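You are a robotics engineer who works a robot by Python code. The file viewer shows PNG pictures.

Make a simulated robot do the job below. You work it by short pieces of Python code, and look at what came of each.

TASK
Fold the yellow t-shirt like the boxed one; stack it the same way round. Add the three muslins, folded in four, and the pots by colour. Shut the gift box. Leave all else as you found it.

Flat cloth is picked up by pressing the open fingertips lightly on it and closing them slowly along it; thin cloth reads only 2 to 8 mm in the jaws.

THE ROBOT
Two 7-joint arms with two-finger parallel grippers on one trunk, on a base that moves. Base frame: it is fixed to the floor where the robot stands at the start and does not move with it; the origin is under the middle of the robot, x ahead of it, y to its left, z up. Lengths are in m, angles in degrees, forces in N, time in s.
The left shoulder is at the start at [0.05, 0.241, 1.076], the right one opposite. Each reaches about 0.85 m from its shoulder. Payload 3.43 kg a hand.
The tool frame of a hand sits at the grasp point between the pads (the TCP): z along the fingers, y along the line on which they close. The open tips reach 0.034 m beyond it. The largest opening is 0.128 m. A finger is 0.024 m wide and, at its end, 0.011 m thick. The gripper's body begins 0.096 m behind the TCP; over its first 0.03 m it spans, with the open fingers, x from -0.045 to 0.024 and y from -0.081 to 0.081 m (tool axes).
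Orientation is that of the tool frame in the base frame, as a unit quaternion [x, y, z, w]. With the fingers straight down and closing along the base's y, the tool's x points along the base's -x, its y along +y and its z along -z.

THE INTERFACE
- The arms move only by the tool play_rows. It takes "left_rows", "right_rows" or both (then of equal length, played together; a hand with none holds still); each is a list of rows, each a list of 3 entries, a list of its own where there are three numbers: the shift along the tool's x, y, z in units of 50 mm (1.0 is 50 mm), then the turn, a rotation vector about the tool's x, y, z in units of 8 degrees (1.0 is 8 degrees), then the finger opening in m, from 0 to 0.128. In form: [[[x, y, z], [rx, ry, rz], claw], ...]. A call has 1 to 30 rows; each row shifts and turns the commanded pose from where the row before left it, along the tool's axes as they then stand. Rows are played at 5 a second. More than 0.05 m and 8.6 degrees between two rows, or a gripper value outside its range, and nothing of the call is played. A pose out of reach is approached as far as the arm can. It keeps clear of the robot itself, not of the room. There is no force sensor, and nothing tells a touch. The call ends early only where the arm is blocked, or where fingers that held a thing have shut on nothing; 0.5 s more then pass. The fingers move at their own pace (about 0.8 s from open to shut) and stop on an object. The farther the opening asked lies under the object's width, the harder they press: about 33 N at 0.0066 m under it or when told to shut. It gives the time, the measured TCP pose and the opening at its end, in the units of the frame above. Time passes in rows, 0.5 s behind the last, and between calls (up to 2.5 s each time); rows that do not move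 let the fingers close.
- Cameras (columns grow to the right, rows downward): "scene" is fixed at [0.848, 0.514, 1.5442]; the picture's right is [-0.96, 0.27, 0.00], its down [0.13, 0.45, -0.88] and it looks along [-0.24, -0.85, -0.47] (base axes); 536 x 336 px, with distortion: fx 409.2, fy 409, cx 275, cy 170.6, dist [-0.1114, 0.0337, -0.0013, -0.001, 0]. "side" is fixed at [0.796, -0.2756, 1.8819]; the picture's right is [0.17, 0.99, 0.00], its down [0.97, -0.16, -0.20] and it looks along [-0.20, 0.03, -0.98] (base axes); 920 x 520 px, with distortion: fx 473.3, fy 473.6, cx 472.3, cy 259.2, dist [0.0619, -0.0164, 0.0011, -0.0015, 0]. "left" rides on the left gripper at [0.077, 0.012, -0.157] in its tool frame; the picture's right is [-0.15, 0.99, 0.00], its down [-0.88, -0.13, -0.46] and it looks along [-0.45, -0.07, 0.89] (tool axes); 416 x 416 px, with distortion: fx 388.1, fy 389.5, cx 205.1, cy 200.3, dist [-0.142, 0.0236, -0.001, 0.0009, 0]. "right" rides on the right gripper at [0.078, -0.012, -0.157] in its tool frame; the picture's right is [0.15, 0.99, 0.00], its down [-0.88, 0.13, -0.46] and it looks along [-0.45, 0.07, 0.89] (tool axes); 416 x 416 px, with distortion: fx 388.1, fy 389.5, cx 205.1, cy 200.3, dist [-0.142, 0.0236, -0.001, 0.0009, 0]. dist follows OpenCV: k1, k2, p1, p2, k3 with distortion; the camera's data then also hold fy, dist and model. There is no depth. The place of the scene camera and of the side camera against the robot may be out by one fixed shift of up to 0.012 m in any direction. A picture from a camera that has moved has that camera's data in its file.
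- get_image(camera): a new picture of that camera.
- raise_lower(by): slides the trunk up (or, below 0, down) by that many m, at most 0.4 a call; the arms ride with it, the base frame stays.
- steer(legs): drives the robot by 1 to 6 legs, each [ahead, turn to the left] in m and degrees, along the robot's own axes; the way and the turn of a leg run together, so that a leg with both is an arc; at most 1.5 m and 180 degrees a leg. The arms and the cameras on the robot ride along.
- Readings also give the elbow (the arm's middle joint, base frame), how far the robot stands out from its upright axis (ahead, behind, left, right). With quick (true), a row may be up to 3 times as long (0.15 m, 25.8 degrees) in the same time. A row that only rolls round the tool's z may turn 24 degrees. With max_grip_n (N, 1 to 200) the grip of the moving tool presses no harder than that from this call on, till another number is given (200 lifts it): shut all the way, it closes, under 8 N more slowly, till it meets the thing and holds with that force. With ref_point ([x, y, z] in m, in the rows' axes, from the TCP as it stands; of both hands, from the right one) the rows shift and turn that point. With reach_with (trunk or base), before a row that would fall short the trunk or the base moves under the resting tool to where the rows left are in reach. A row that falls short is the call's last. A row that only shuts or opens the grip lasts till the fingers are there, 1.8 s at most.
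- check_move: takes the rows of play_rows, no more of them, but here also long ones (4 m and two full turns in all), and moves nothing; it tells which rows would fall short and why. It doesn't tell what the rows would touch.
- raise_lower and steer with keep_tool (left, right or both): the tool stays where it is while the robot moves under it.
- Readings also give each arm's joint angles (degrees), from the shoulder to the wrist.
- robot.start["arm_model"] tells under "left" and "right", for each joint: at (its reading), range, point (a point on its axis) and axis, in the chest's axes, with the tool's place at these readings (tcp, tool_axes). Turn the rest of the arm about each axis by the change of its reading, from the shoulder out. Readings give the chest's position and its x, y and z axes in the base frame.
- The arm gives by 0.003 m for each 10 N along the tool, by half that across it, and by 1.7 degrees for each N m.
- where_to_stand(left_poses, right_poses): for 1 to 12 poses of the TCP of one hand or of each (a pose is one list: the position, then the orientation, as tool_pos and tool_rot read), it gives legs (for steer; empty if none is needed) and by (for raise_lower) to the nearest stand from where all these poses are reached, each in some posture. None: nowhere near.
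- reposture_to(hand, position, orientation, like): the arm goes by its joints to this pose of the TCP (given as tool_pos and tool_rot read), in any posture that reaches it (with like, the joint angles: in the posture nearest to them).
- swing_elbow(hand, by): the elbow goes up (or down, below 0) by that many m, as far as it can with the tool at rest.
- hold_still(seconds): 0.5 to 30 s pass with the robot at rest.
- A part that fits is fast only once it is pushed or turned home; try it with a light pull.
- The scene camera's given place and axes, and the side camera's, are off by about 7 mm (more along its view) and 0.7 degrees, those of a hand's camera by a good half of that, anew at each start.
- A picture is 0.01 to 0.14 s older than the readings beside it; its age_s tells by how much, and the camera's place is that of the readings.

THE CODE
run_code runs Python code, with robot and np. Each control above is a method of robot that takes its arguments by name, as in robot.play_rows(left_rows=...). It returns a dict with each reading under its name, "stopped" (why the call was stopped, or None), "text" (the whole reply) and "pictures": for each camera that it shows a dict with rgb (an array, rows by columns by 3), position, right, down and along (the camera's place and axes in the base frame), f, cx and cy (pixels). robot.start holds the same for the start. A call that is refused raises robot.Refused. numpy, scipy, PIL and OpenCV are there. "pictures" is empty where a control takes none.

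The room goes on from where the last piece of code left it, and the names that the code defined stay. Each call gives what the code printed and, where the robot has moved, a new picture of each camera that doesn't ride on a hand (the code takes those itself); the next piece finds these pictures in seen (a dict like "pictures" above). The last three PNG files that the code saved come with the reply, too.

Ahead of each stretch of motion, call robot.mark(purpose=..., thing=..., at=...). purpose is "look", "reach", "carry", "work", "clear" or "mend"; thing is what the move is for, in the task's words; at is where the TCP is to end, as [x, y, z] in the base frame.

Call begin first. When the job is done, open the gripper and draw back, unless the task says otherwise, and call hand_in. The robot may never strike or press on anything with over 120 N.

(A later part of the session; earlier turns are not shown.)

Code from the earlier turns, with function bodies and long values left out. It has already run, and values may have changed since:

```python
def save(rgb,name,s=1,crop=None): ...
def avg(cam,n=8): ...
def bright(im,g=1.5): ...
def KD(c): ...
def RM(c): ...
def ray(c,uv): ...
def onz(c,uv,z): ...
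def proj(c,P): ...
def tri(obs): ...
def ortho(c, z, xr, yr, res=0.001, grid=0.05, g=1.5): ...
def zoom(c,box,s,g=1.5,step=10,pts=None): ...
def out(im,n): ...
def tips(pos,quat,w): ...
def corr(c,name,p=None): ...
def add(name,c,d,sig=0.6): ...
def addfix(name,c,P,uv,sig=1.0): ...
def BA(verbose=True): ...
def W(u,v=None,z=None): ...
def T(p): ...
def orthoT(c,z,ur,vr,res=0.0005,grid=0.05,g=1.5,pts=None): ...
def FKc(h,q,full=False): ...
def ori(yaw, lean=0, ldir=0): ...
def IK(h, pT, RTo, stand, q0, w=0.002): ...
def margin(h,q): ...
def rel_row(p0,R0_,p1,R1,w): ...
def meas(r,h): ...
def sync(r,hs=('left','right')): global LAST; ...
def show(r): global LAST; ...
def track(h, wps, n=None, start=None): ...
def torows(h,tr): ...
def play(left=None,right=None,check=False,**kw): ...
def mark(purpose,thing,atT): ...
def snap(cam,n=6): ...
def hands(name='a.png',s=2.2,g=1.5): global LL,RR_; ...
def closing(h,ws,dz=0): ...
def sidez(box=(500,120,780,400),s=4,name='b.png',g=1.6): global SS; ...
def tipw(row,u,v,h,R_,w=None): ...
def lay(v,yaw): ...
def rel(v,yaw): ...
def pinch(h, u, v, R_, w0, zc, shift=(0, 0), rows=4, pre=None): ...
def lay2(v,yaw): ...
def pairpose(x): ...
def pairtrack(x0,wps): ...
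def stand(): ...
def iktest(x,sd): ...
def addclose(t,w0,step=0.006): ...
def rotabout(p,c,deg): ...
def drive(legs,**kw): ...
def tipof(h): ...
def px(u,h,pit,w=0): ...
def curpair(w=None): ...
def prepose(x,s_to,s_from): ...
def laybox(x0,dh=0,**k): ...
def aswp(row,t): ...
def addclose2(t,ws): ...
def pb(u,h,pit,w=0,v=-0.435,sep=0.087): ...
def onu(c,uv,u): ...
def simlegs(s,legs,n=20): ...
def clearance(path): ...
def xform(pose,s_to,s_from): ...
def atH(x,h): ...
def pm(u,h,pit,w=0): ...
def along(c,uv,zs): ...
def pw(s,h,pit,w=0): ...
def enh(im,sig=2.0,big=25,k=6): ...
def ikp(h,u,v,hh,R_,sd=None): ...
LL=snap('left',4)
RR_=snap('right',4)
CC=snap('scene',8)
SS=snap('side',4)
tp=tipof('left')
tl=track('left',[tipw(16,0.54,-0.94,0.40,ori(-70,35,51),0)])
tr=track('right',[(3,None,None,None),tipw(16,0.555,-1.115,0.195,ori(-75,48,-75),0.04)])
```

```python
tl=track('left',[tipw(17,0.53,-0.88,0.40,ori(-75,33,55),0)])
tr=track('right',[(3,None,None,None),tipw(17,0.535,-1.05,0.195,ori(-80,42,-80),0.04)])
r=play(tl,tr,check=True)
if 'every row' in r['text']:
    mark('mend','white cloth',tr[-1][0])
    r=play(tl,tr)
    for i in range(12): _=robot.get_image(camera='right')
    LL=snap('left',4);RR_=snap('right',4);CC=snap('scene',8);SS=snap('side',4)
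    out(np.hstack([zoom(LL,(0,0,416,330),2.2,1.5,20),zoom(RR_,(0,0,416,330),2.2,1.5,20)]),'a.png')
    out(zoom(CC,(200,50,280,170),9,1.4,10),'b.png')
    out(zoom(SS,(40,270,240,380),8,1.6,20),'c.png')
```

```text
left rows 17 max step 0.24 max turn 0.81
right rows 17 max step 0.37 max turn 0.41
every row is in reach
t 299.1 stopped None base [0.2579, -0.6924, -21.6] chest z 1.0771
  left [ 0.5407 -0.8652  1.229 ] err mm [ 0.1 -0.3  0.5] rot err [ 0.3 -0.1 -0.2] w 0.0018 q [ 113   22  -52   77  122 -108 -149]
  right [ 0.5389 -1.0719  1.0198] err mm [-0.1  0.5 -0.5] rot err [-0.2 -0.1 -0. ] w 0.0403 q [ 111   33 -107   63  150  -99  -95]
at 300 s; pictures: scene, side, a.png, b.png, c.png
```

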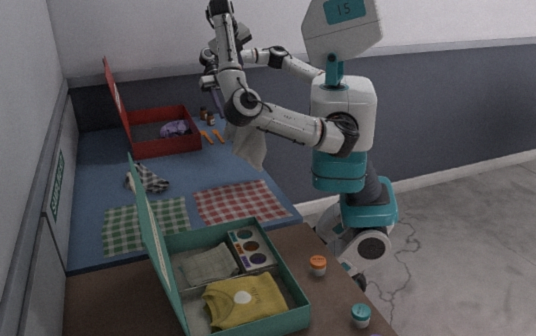

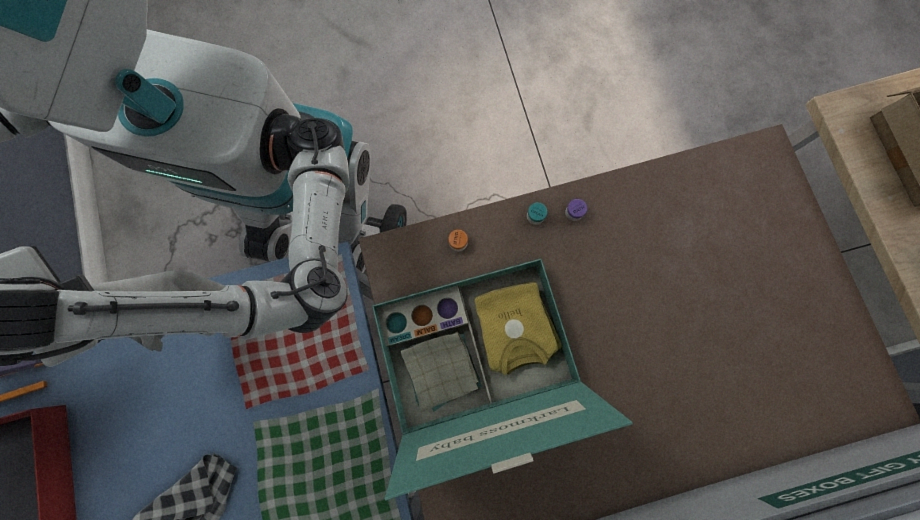

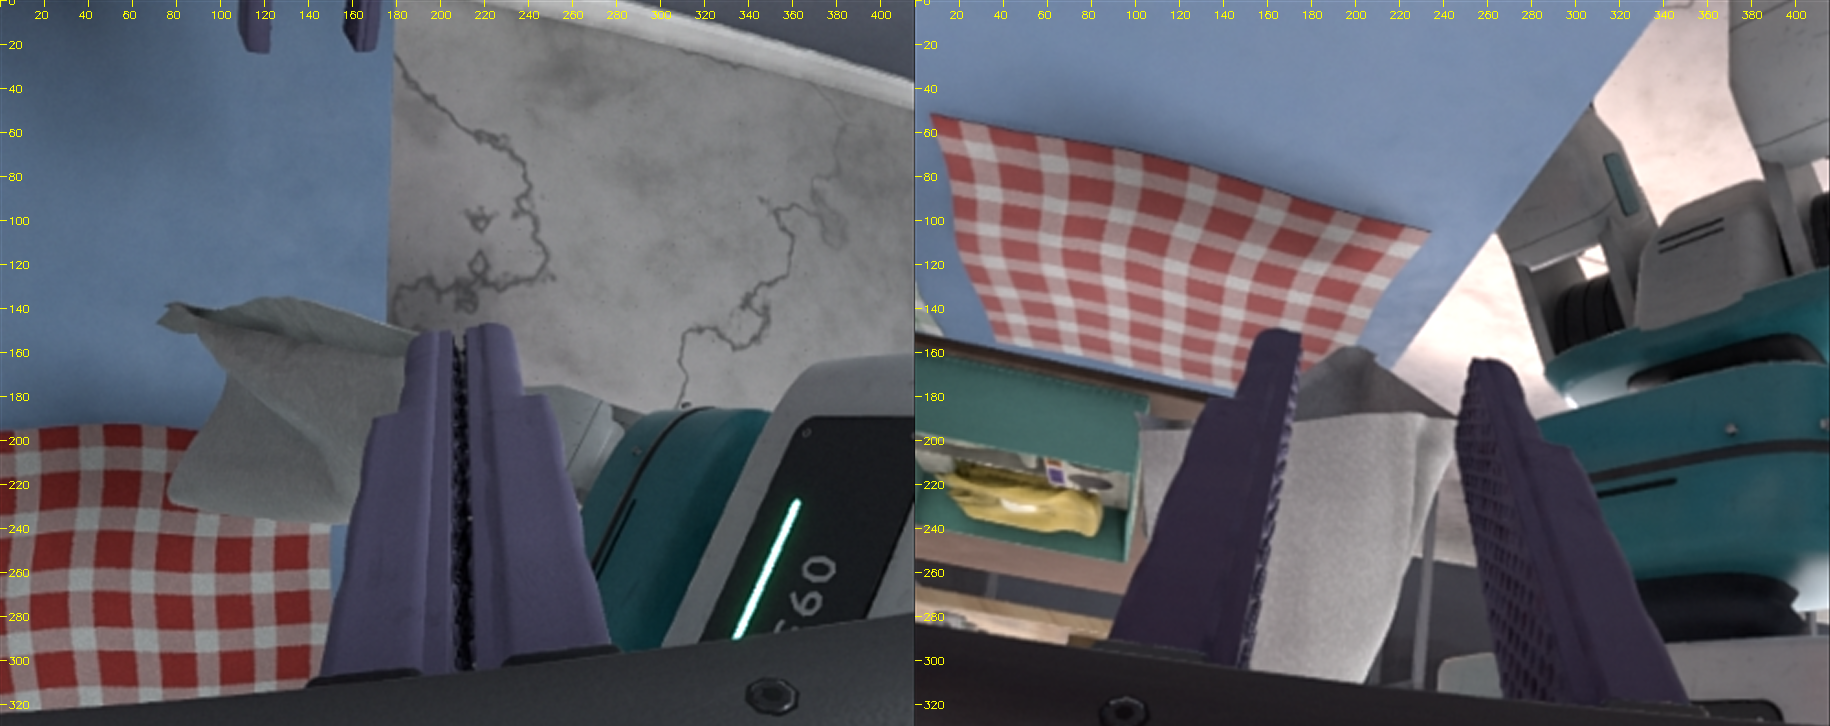

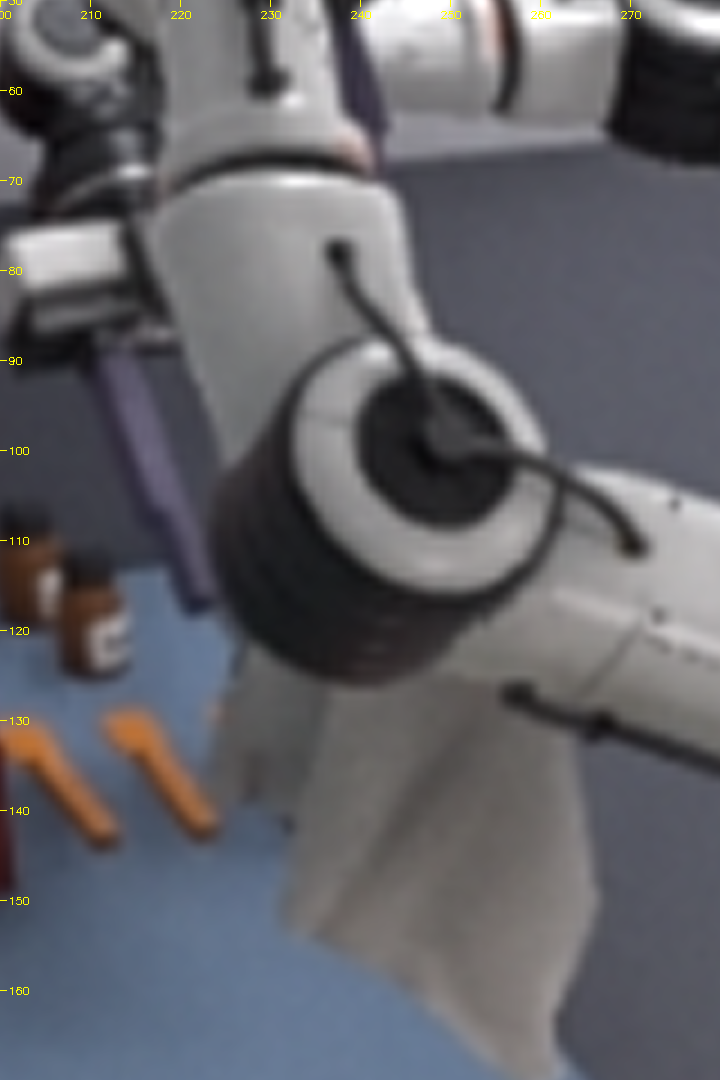

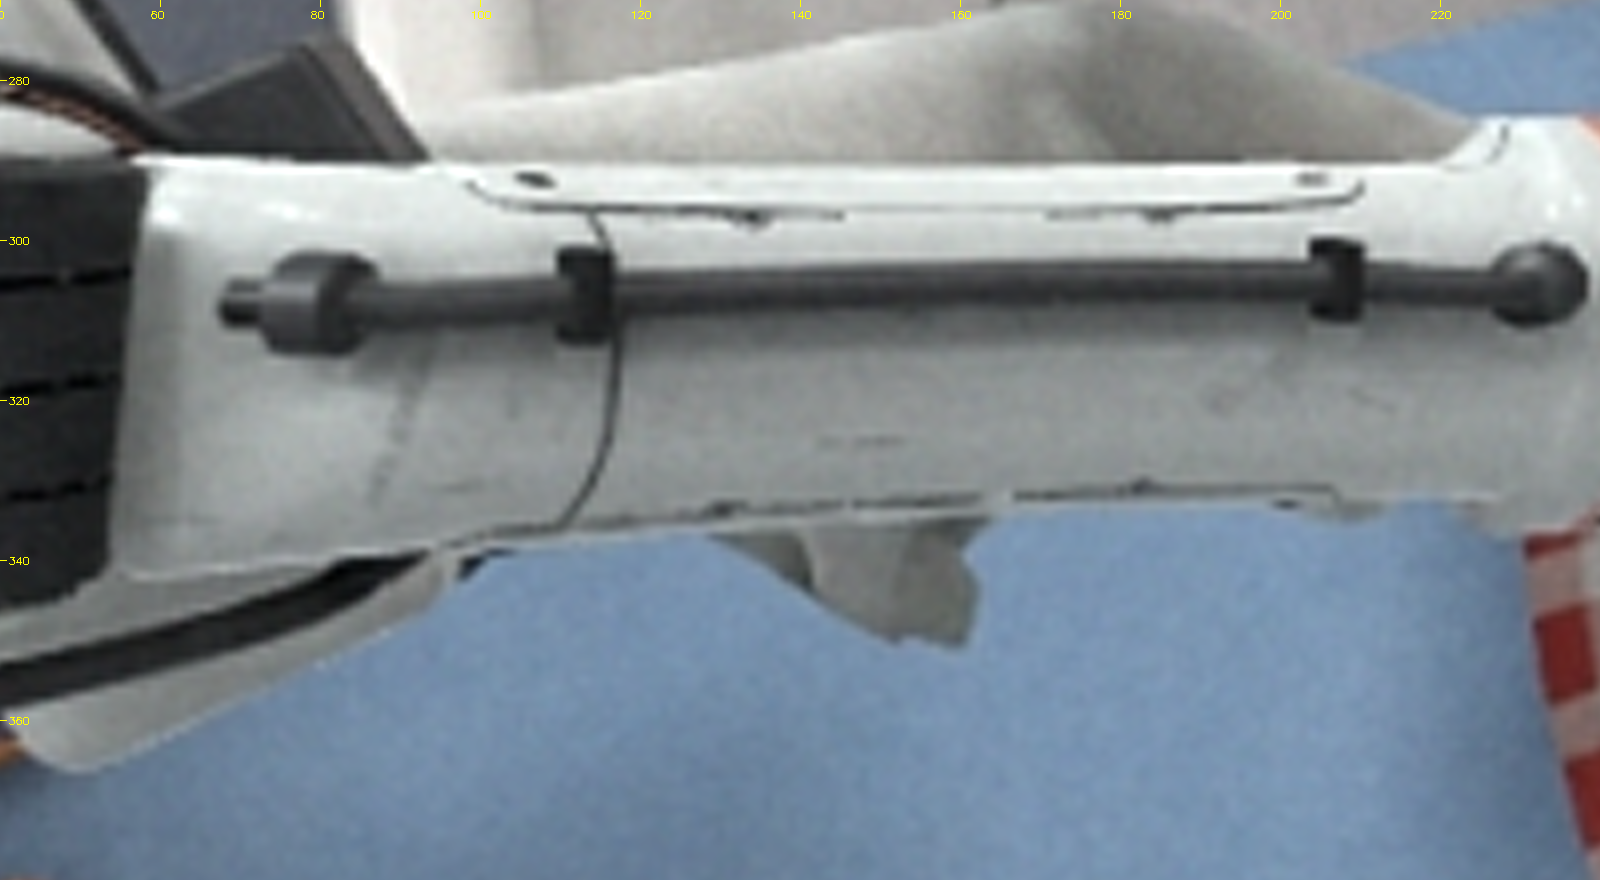

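```python
for i in range(6): _=robot.get_image(camera='right')
LL=snap('left',6);RR_=snap('right',6);CC=snap('scene',8);SS=snap('side',6)
out(zoom(LL,(50,110,200,250),8,1.9,10),'a.png')
out(zoom(RR_,(85,140,265,330),6.5,1.4,10),'b.png')
out(zoom(SS,(120,325,180,360),20,1.6,10),'c.png')
print(T(LL['position']),T(RR_['position']))
```

```text
[ 0.6058 -0.8672  1.3933] [ 0.5835 -1.2345  1.0844]
at 300 s; pictures: a.png, b.png, c.png
```

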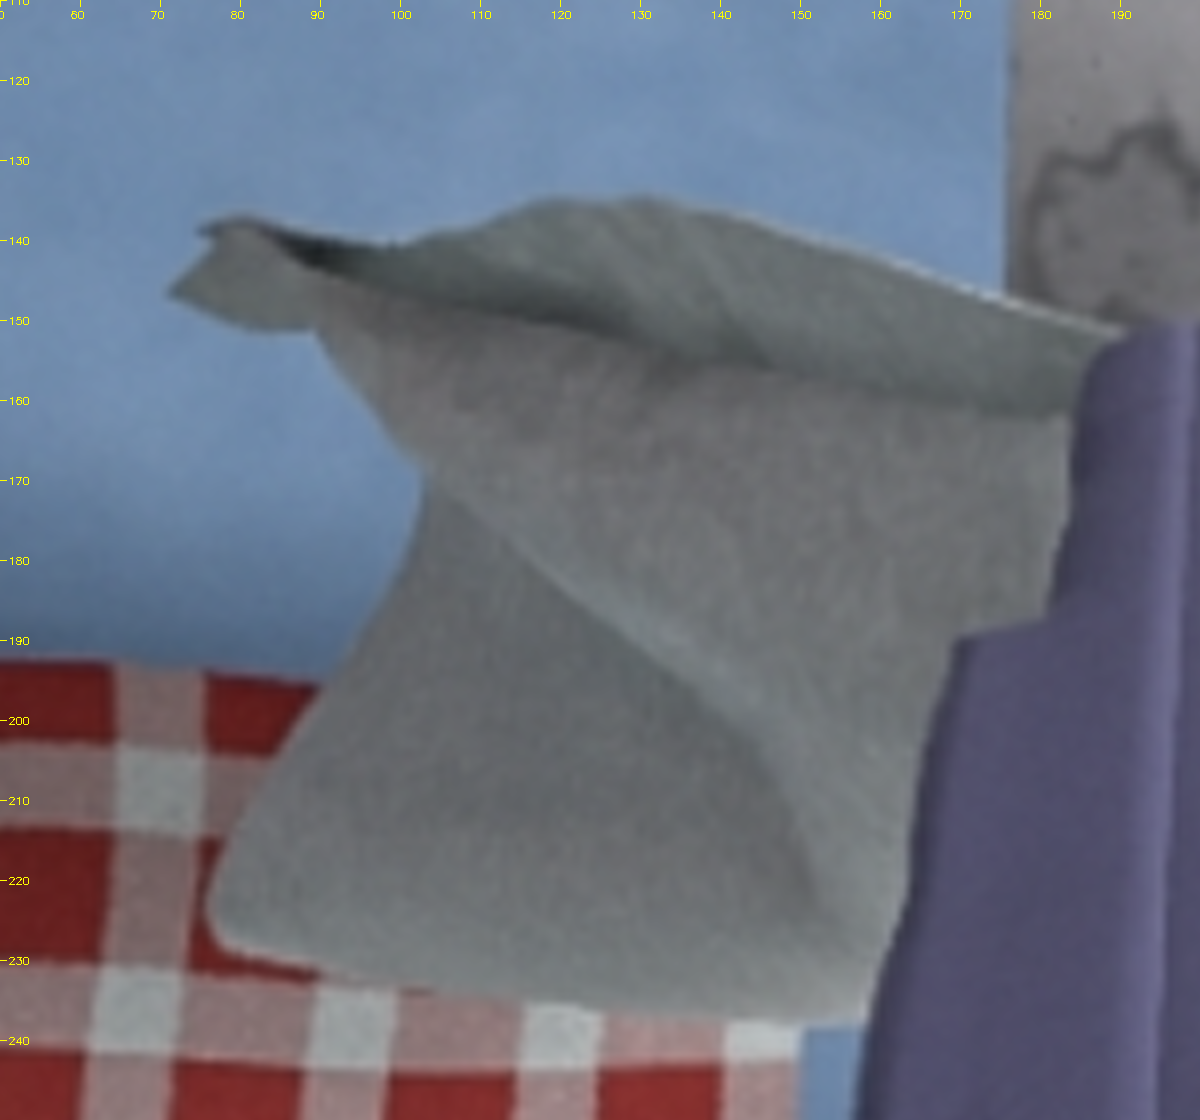

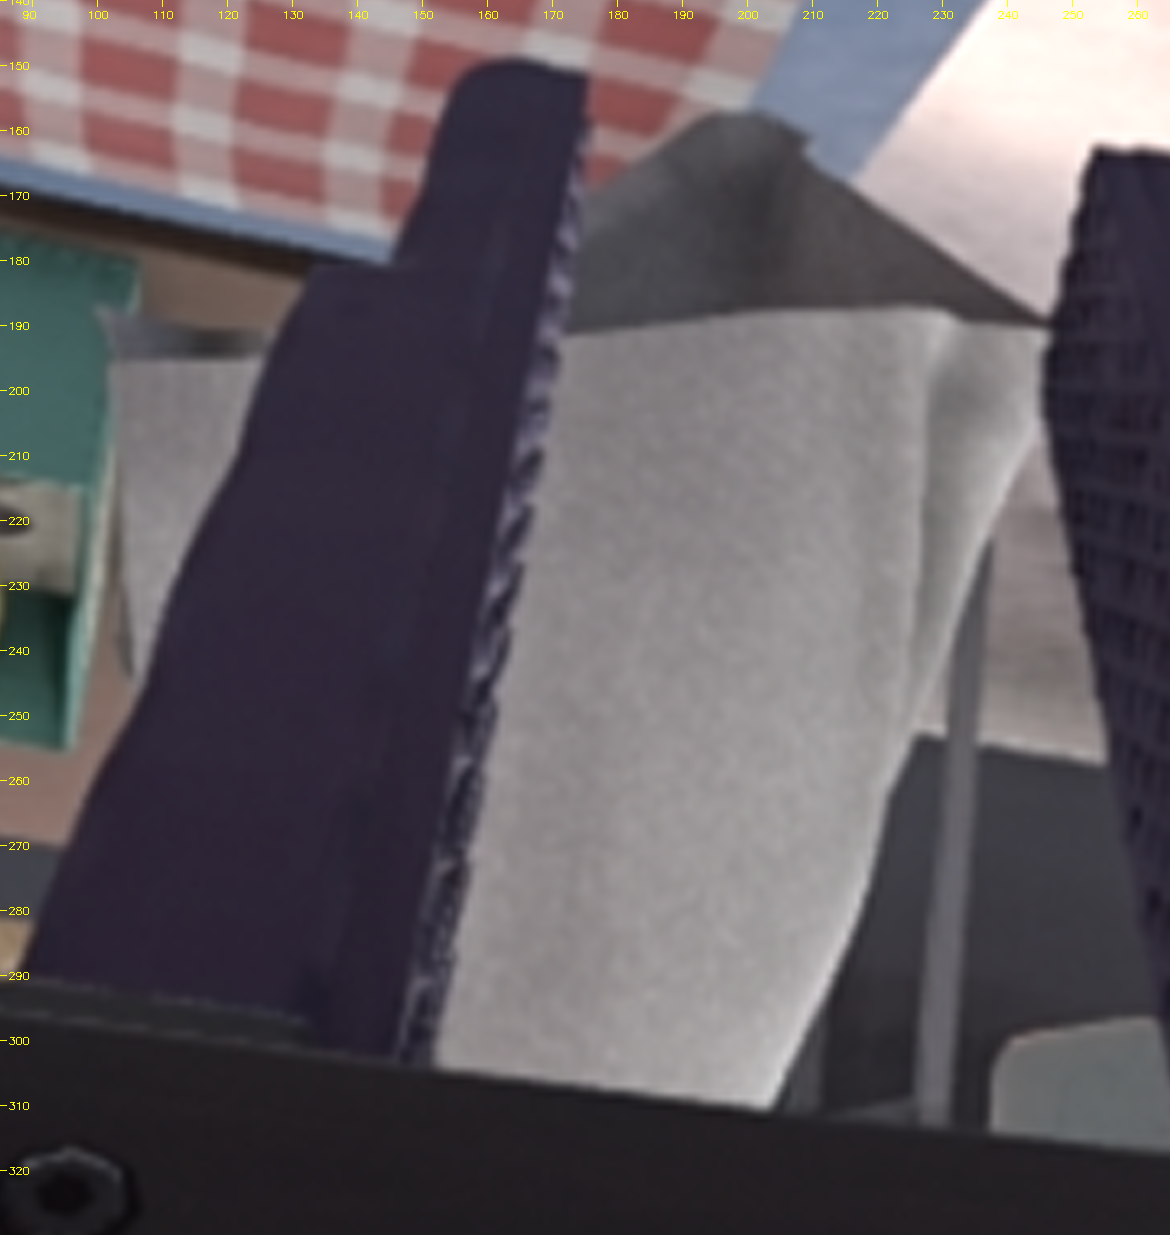

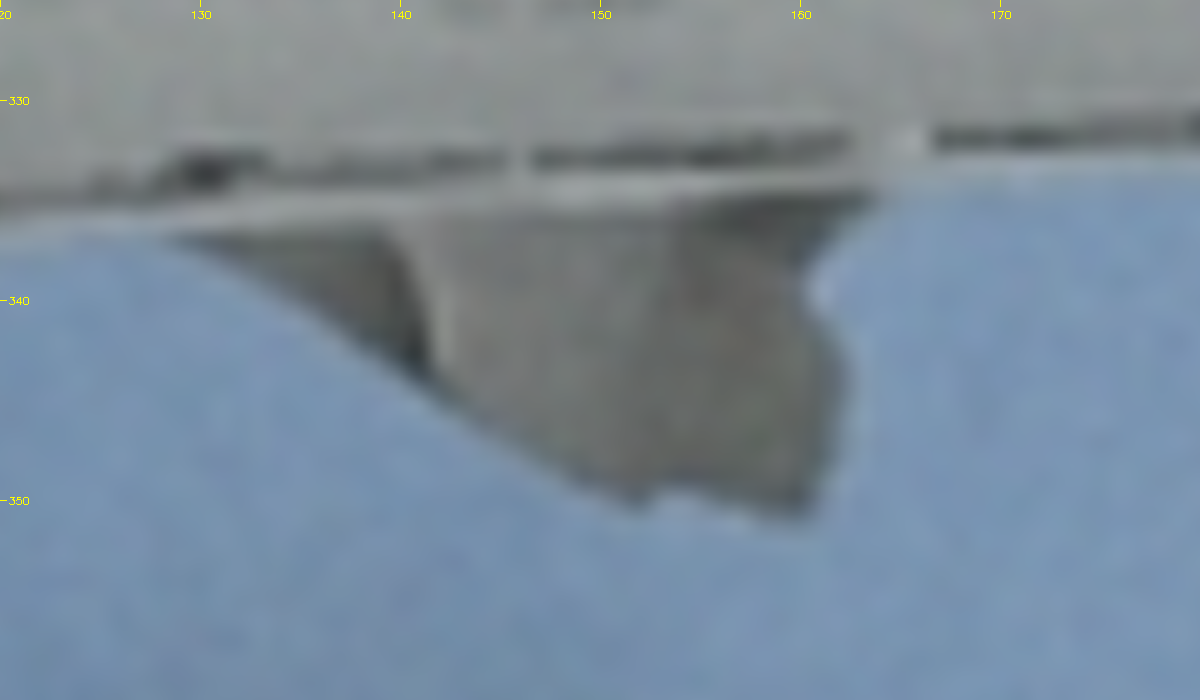

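```python
S0=np.array([0.455,-1.112]);dd=np.array([np.cos(np.radians(31)),np.sin(np.radians(31))])
def pk(k,s,hh,R_): q=S0+s*dd;return tipw(k,q[0],q[1],hh,R_,0)
ikp('left',0.455,-1.112,0.375,ori(50,30,115))
tl=track('left',[tipw(10,0.49,-0.99,0.395,ori(-12,31,90),0),pk(21,0,0.375,ori(50,30,115))])
tr=track('right',[tipw(14,0.56,-1.30,0.17,ori(-95,8,200),0.03)])
tl2=track('left',[pk(5,0.07,0.295,ori(50,26,105)),pk(9,0.16,0.215,ori(50,21,95)),pk(13,0.25,0.13,ori(50,15,85)),pk(16,0.315,0.06,ori(50,11,80)),pk(20,0.35,0.022,ori(50,8,80))],start=tl[-1])
r=play(tl+tl2,tr,check=True)
if 'every row' in r['text']:
    mark('mend','white cloth',tl2[-1][0])
    r=play(tl,tr)
    hands('b.png')
    r=play(tl2)
    hands()
    SS=snap('side',12);CC=snap('scene',12)
    out(np.hstack([orthoT(SS,0.802,(0.40,0.80),(-1.22,-0.82),0.0005),orthoT(RR_,0.802,(0.40,0.80),(-1.22,-0.82),0.0005)]),'c.png')
```

```text
left (0.455, -1.112, 0.375) [138. -18. -85.  48. 115. -86. -28.] 0.0001 m 5 [ 0.45 -0.72  1.29]
left rows 41 max step 0.69 max turn 1.01
right rows 41 max step 0.49 max turn 0.57
left hand would fall short: row 11 (row 11: the arm would meet the robot's body; short by 0.008 m and 4.0 degrees; another posture of the arm reaches the last pose; with reach_with the robot looks for a place from which the rows are in reach)
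at 300 s; pictures: scene, side
```

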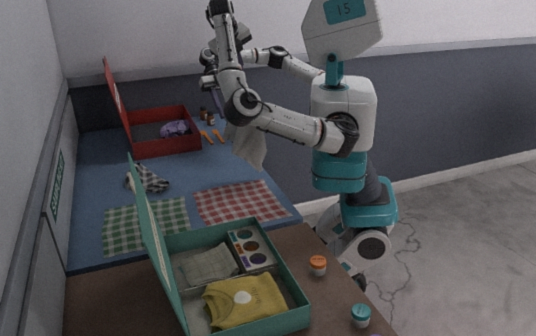

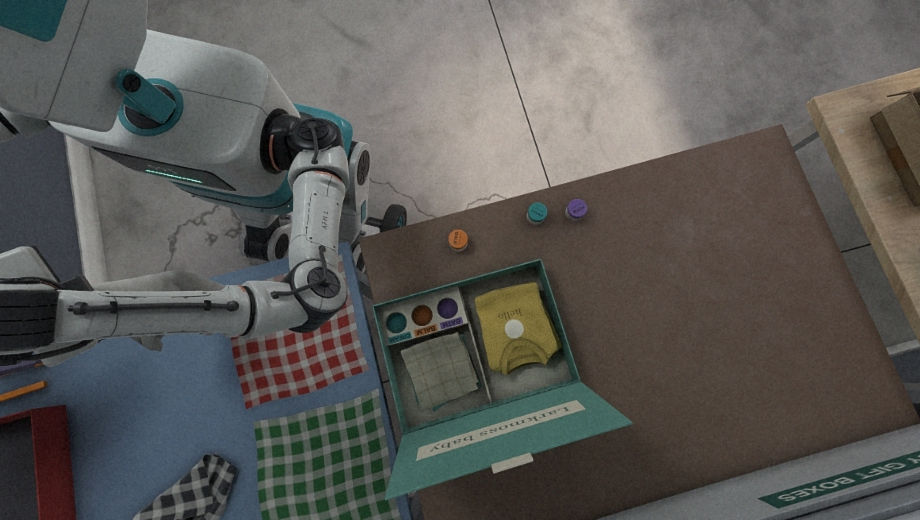

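```python
S0=np.array([0.485,-1.07]);dd=np.array([np.cos(np.radians(26)),np.sin(np.radians(26))])
ikp('left',0.485,-1.07,0.365,ori(45,30,88))
tl=track('left',[tipw(10,0.505,-0.975,0.39,ori(-14,31,72),0),pk(21,0,0.365,ori(45,30,88))])
tr=track('right',[tipw(14,0.56,-1.28,0.17,ori(-95,8,200),0.03)])
tl2=track('left',[pk(5,0.055,0.29,ori(45,26,88)),pk(9,0.14,0.213,ori(45,21,88)),pk(13,0.222,0.13,ori(45,15,88)),pk(16,0.28,0.06,ori(45,11,88)),pk(20,0.31,0.022,ori(45,8,88))],start=tl[-1])
r=play(tl+tl2,tr,check=True)
if 'every row' in r['text']:
    mark('mend','white cloth',tl2[-1][0])
    r=play(tl,tr)
    hands('b.png')
    r=play(tl2)
    hands()
    SS=snap('side',12);CC=snap('scene',12)
    out(np.hstack([orthoT(SS,0.802,(0.40,0.80),(-1.22,-0.82),0.0005),orthoT(RR_,0.802,(0.40,0.80),(-1.22,-0.82),0.0005)]),'c.png')
```

```text
left (0.485, -1.07, 0.365) [128.  -2. -78.  63. 116. -84. -32.] 0.0 m 21 [ 0.54 -0.67  1.27]
left rows 41 max step 0.66 max turn 0.98
right rows 41 max step 0.45 max turn 0.57
every row is in reach
t 304.8 stopped None base [0.2579, -0.6924, -21.6] chest z 1.0768
  left [ 0.4854 -1.0529  1.1951] err mm [-0.2  0.1  0.7] rot err [ 0.1 -0.1 -0.2] w 0.0018 q [127  -2 -78  64 115 -85 -32]
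  right [ 0.5556 -1.2815  1.0032] err mm [ 0.1  0.1 -0.5] rot err [ 0.3 -0.2  0.1] w 0.0311 q [ 121   36 -120   57  121  -88  -98]
t 310.9 stopped None base [0.2579, -0.6924, -21.6] chest z 1.0776
  left [ 0.7641 -0.9294  0.8555] err mm [ 0.3  0.  -0.2] rot err [ 0.  -0.2 -0.1] w 0.0018 q [ 95  13 -98  54 101 -80 -68]
  right [ 0.5556 -1.2816  1.0031] err mm [ 0.1  0.  -0.6] rot err [ 0.3 -0.2  0.1] w 0.0311 q [ 121   36 -120   57  121  -88  -97]
at 311 s; pictures: scene, side, b.png, a.png, c.png
```

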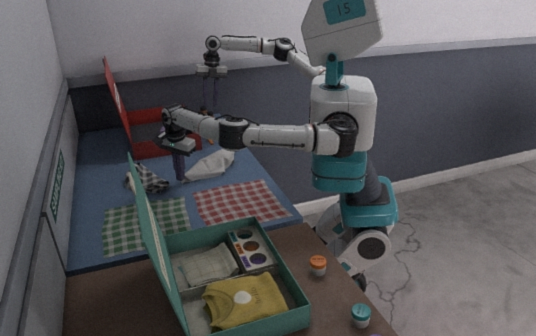

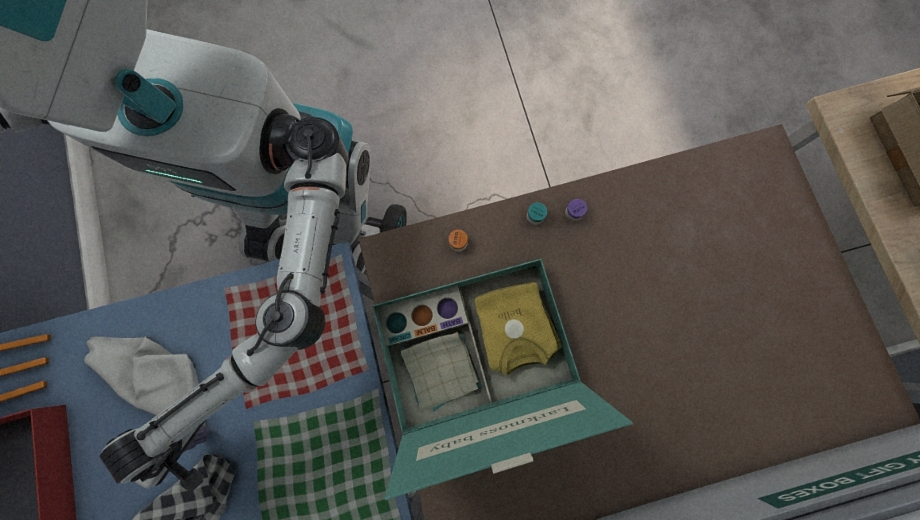

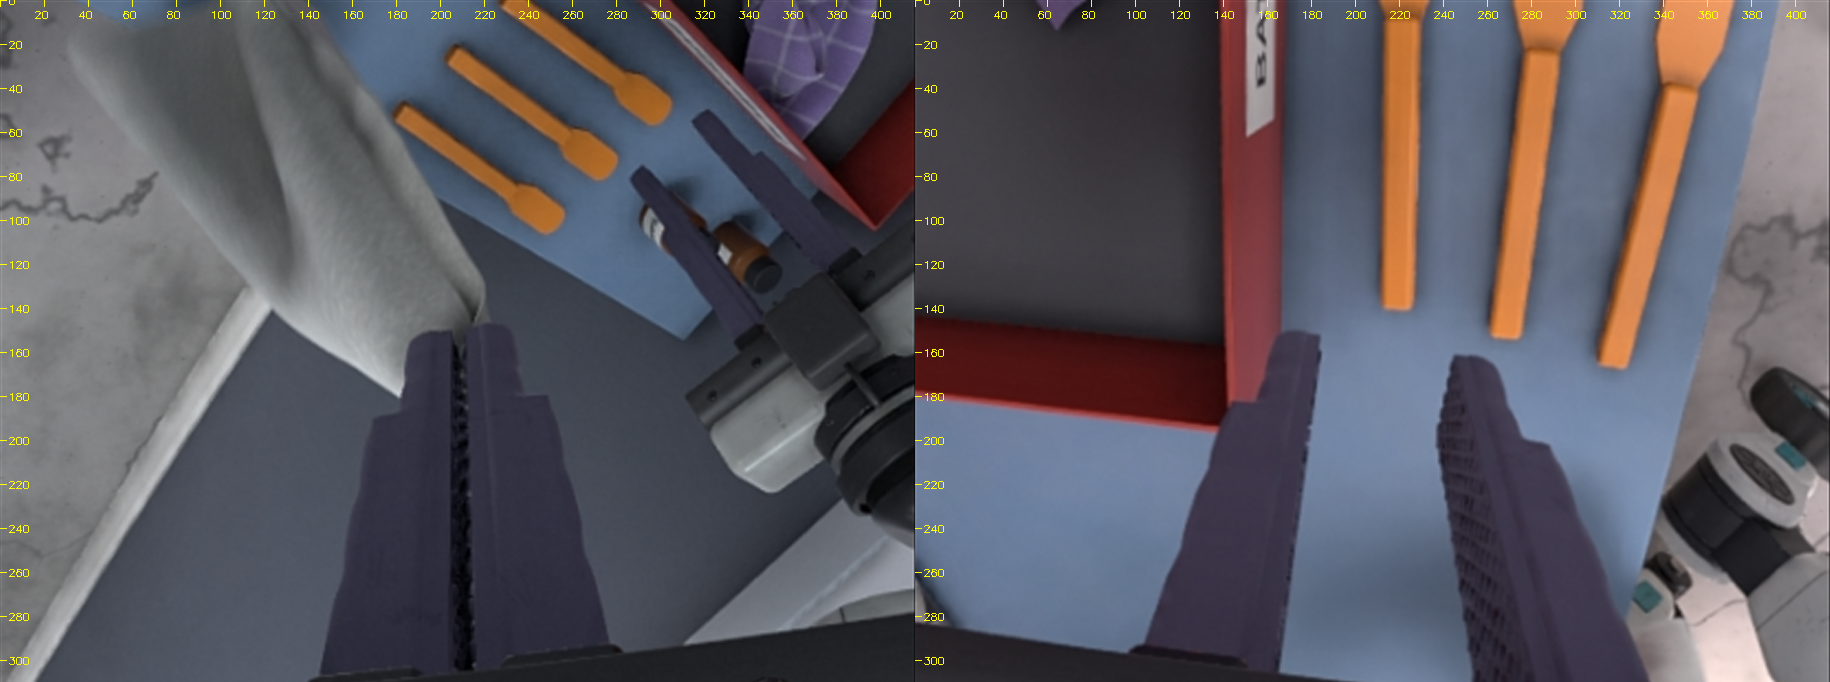

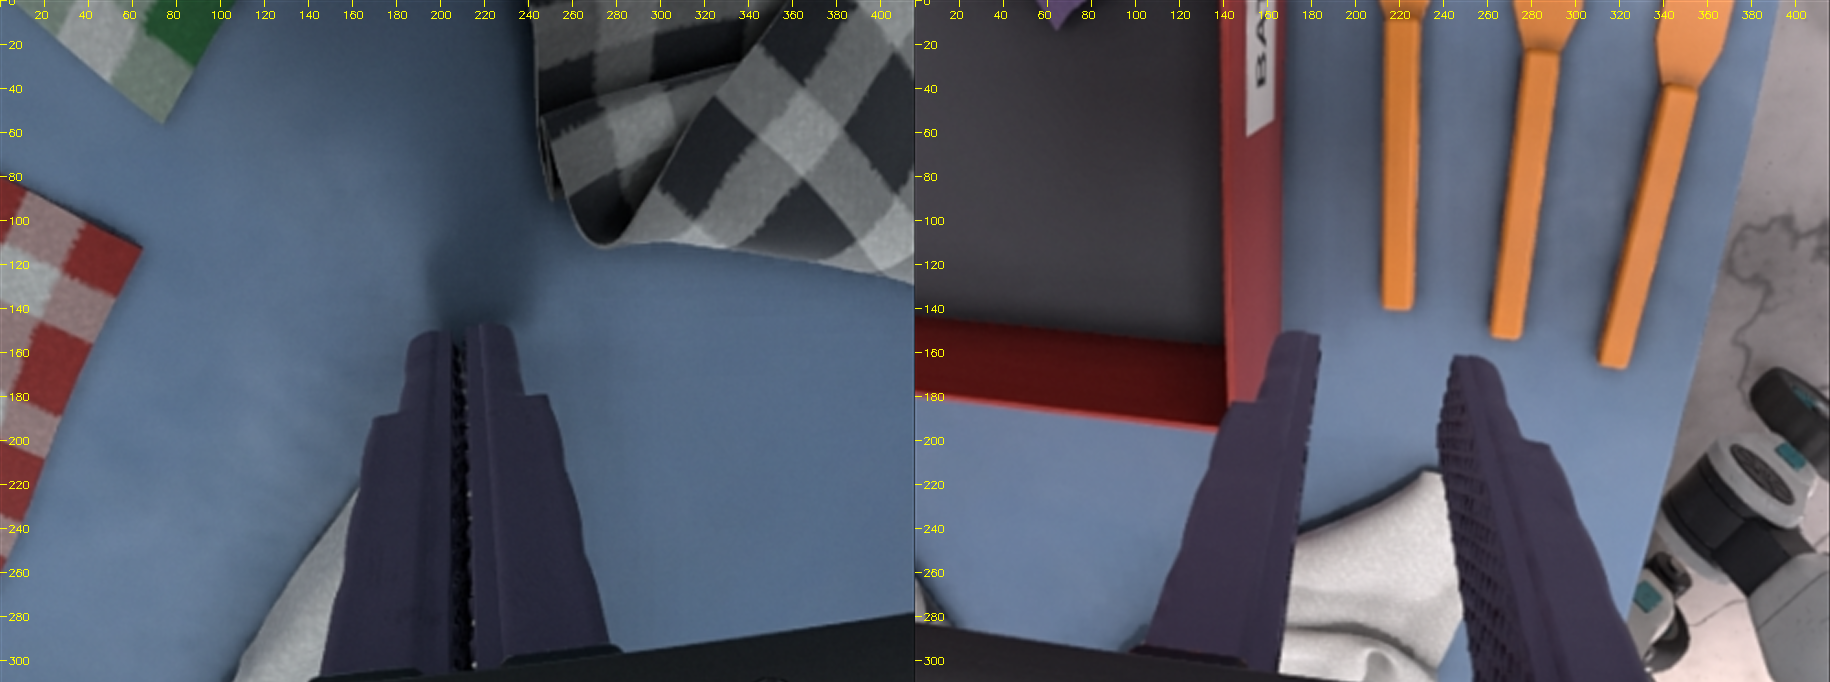

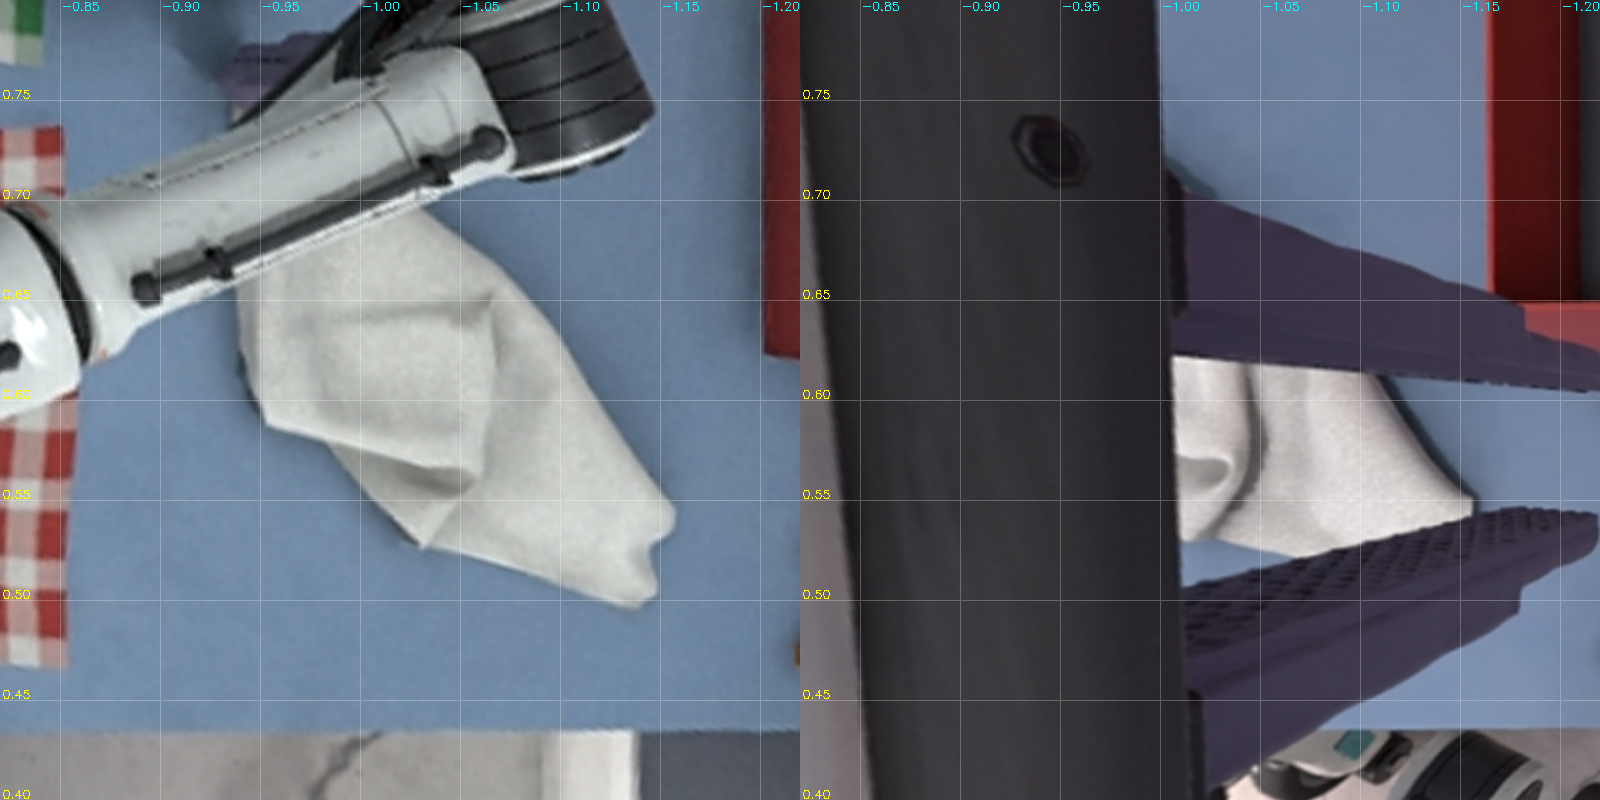

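```python
SS=snap('side',24);CC=snap('scene',24);RR_=snap('right',12)
out(zoom(SS,(75,320,215,425),11,1.45,10),'a.png')
out(zoom(CC,(165,135,250,195),16,1.4,10),'b.png')
out(np.rot90(zoom(RR_,(120,0,200,100),8,1.5,20),-1),'c.png')
```

```text
at 311 s; pictures: a.png, b.png, c.png
```

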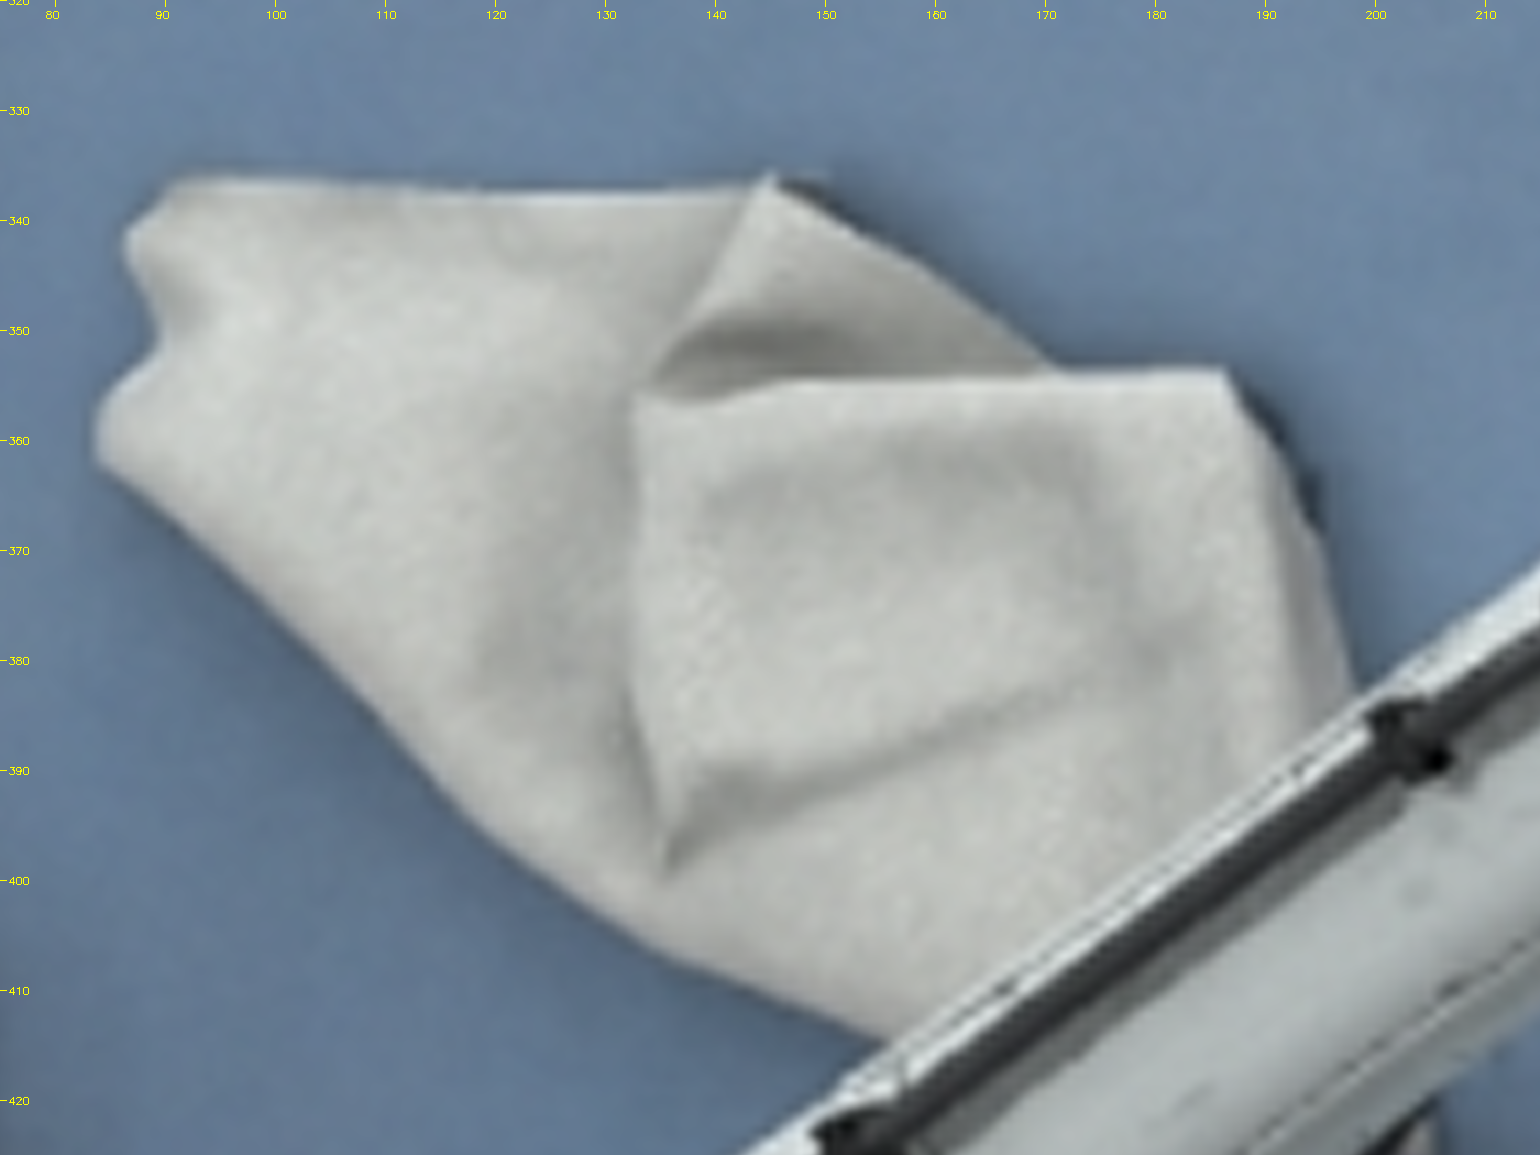

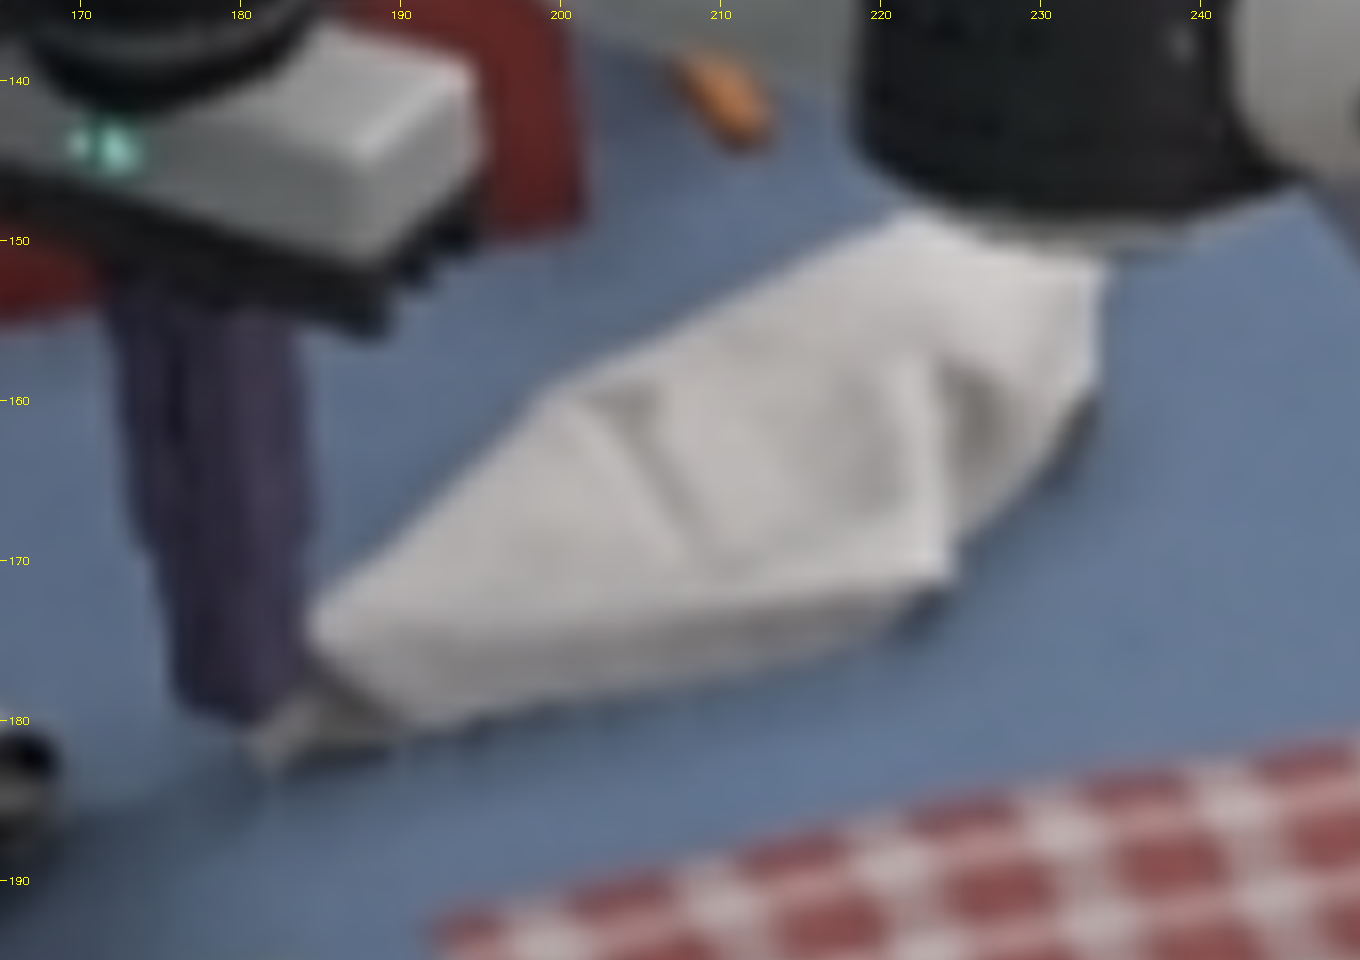

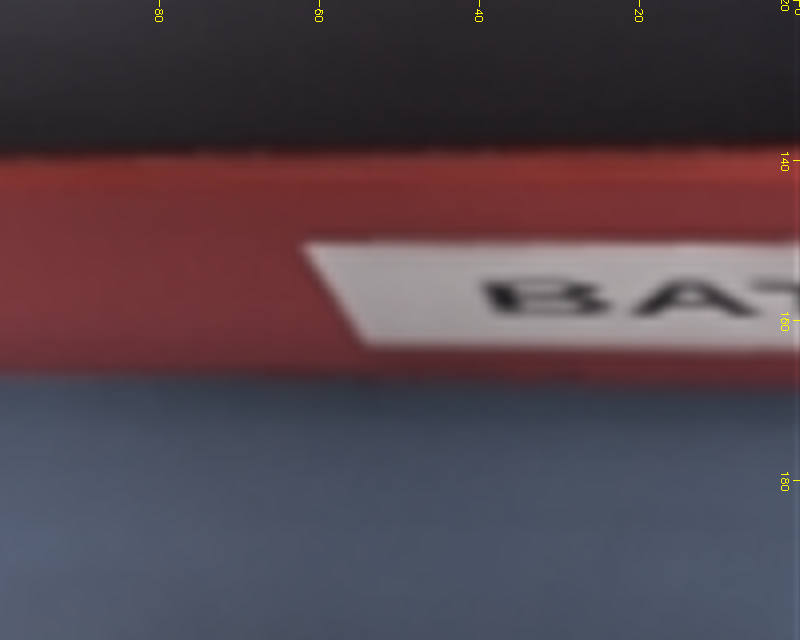

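```python
tr=track('right',[tipw(14,0.545,-1.06,0.065,ori(-175,5,180),0.04)])
r=play(None,tr,check=True)
if 'every row' in r['text']:
    mark('mend','white cloth',tr[-1][0])
    r=play(None,tr)
    RR_=snap('right',12)
    out(zoom(RR_,(0,0,416,330),3.5,1.3,20),'a.png')
    out(orthoT(RR_,0.806,(0.45,0.75),(-1.2,-0.9),0.0003,g=1.3),'c.png')
```

```text
right rows 14 max step 0.52 max turn 1.06
every row is in reach
t 314.3 stopped None base [0.2579, -0.6924, -21.6] chest z 1.0771
  left [ 0.7639 -0.9295  0.8562] err mm [ 0.1 -0.2  0.5] rot err [ 0.  -0.2 -0.1] w 0.0018 q [ 95  13 -98  54 101 -80 -68]
  right [ 0.5425 -1.0591  0.8987] err mm [ 0.5  0.9 -0.2] rot err [ 0.1 -0.3 -0.2] w 0.0403 q [ 123   28 -124   99  115  -66   26]
at 314 s; pictures: scene, side, a.png, c.png
```

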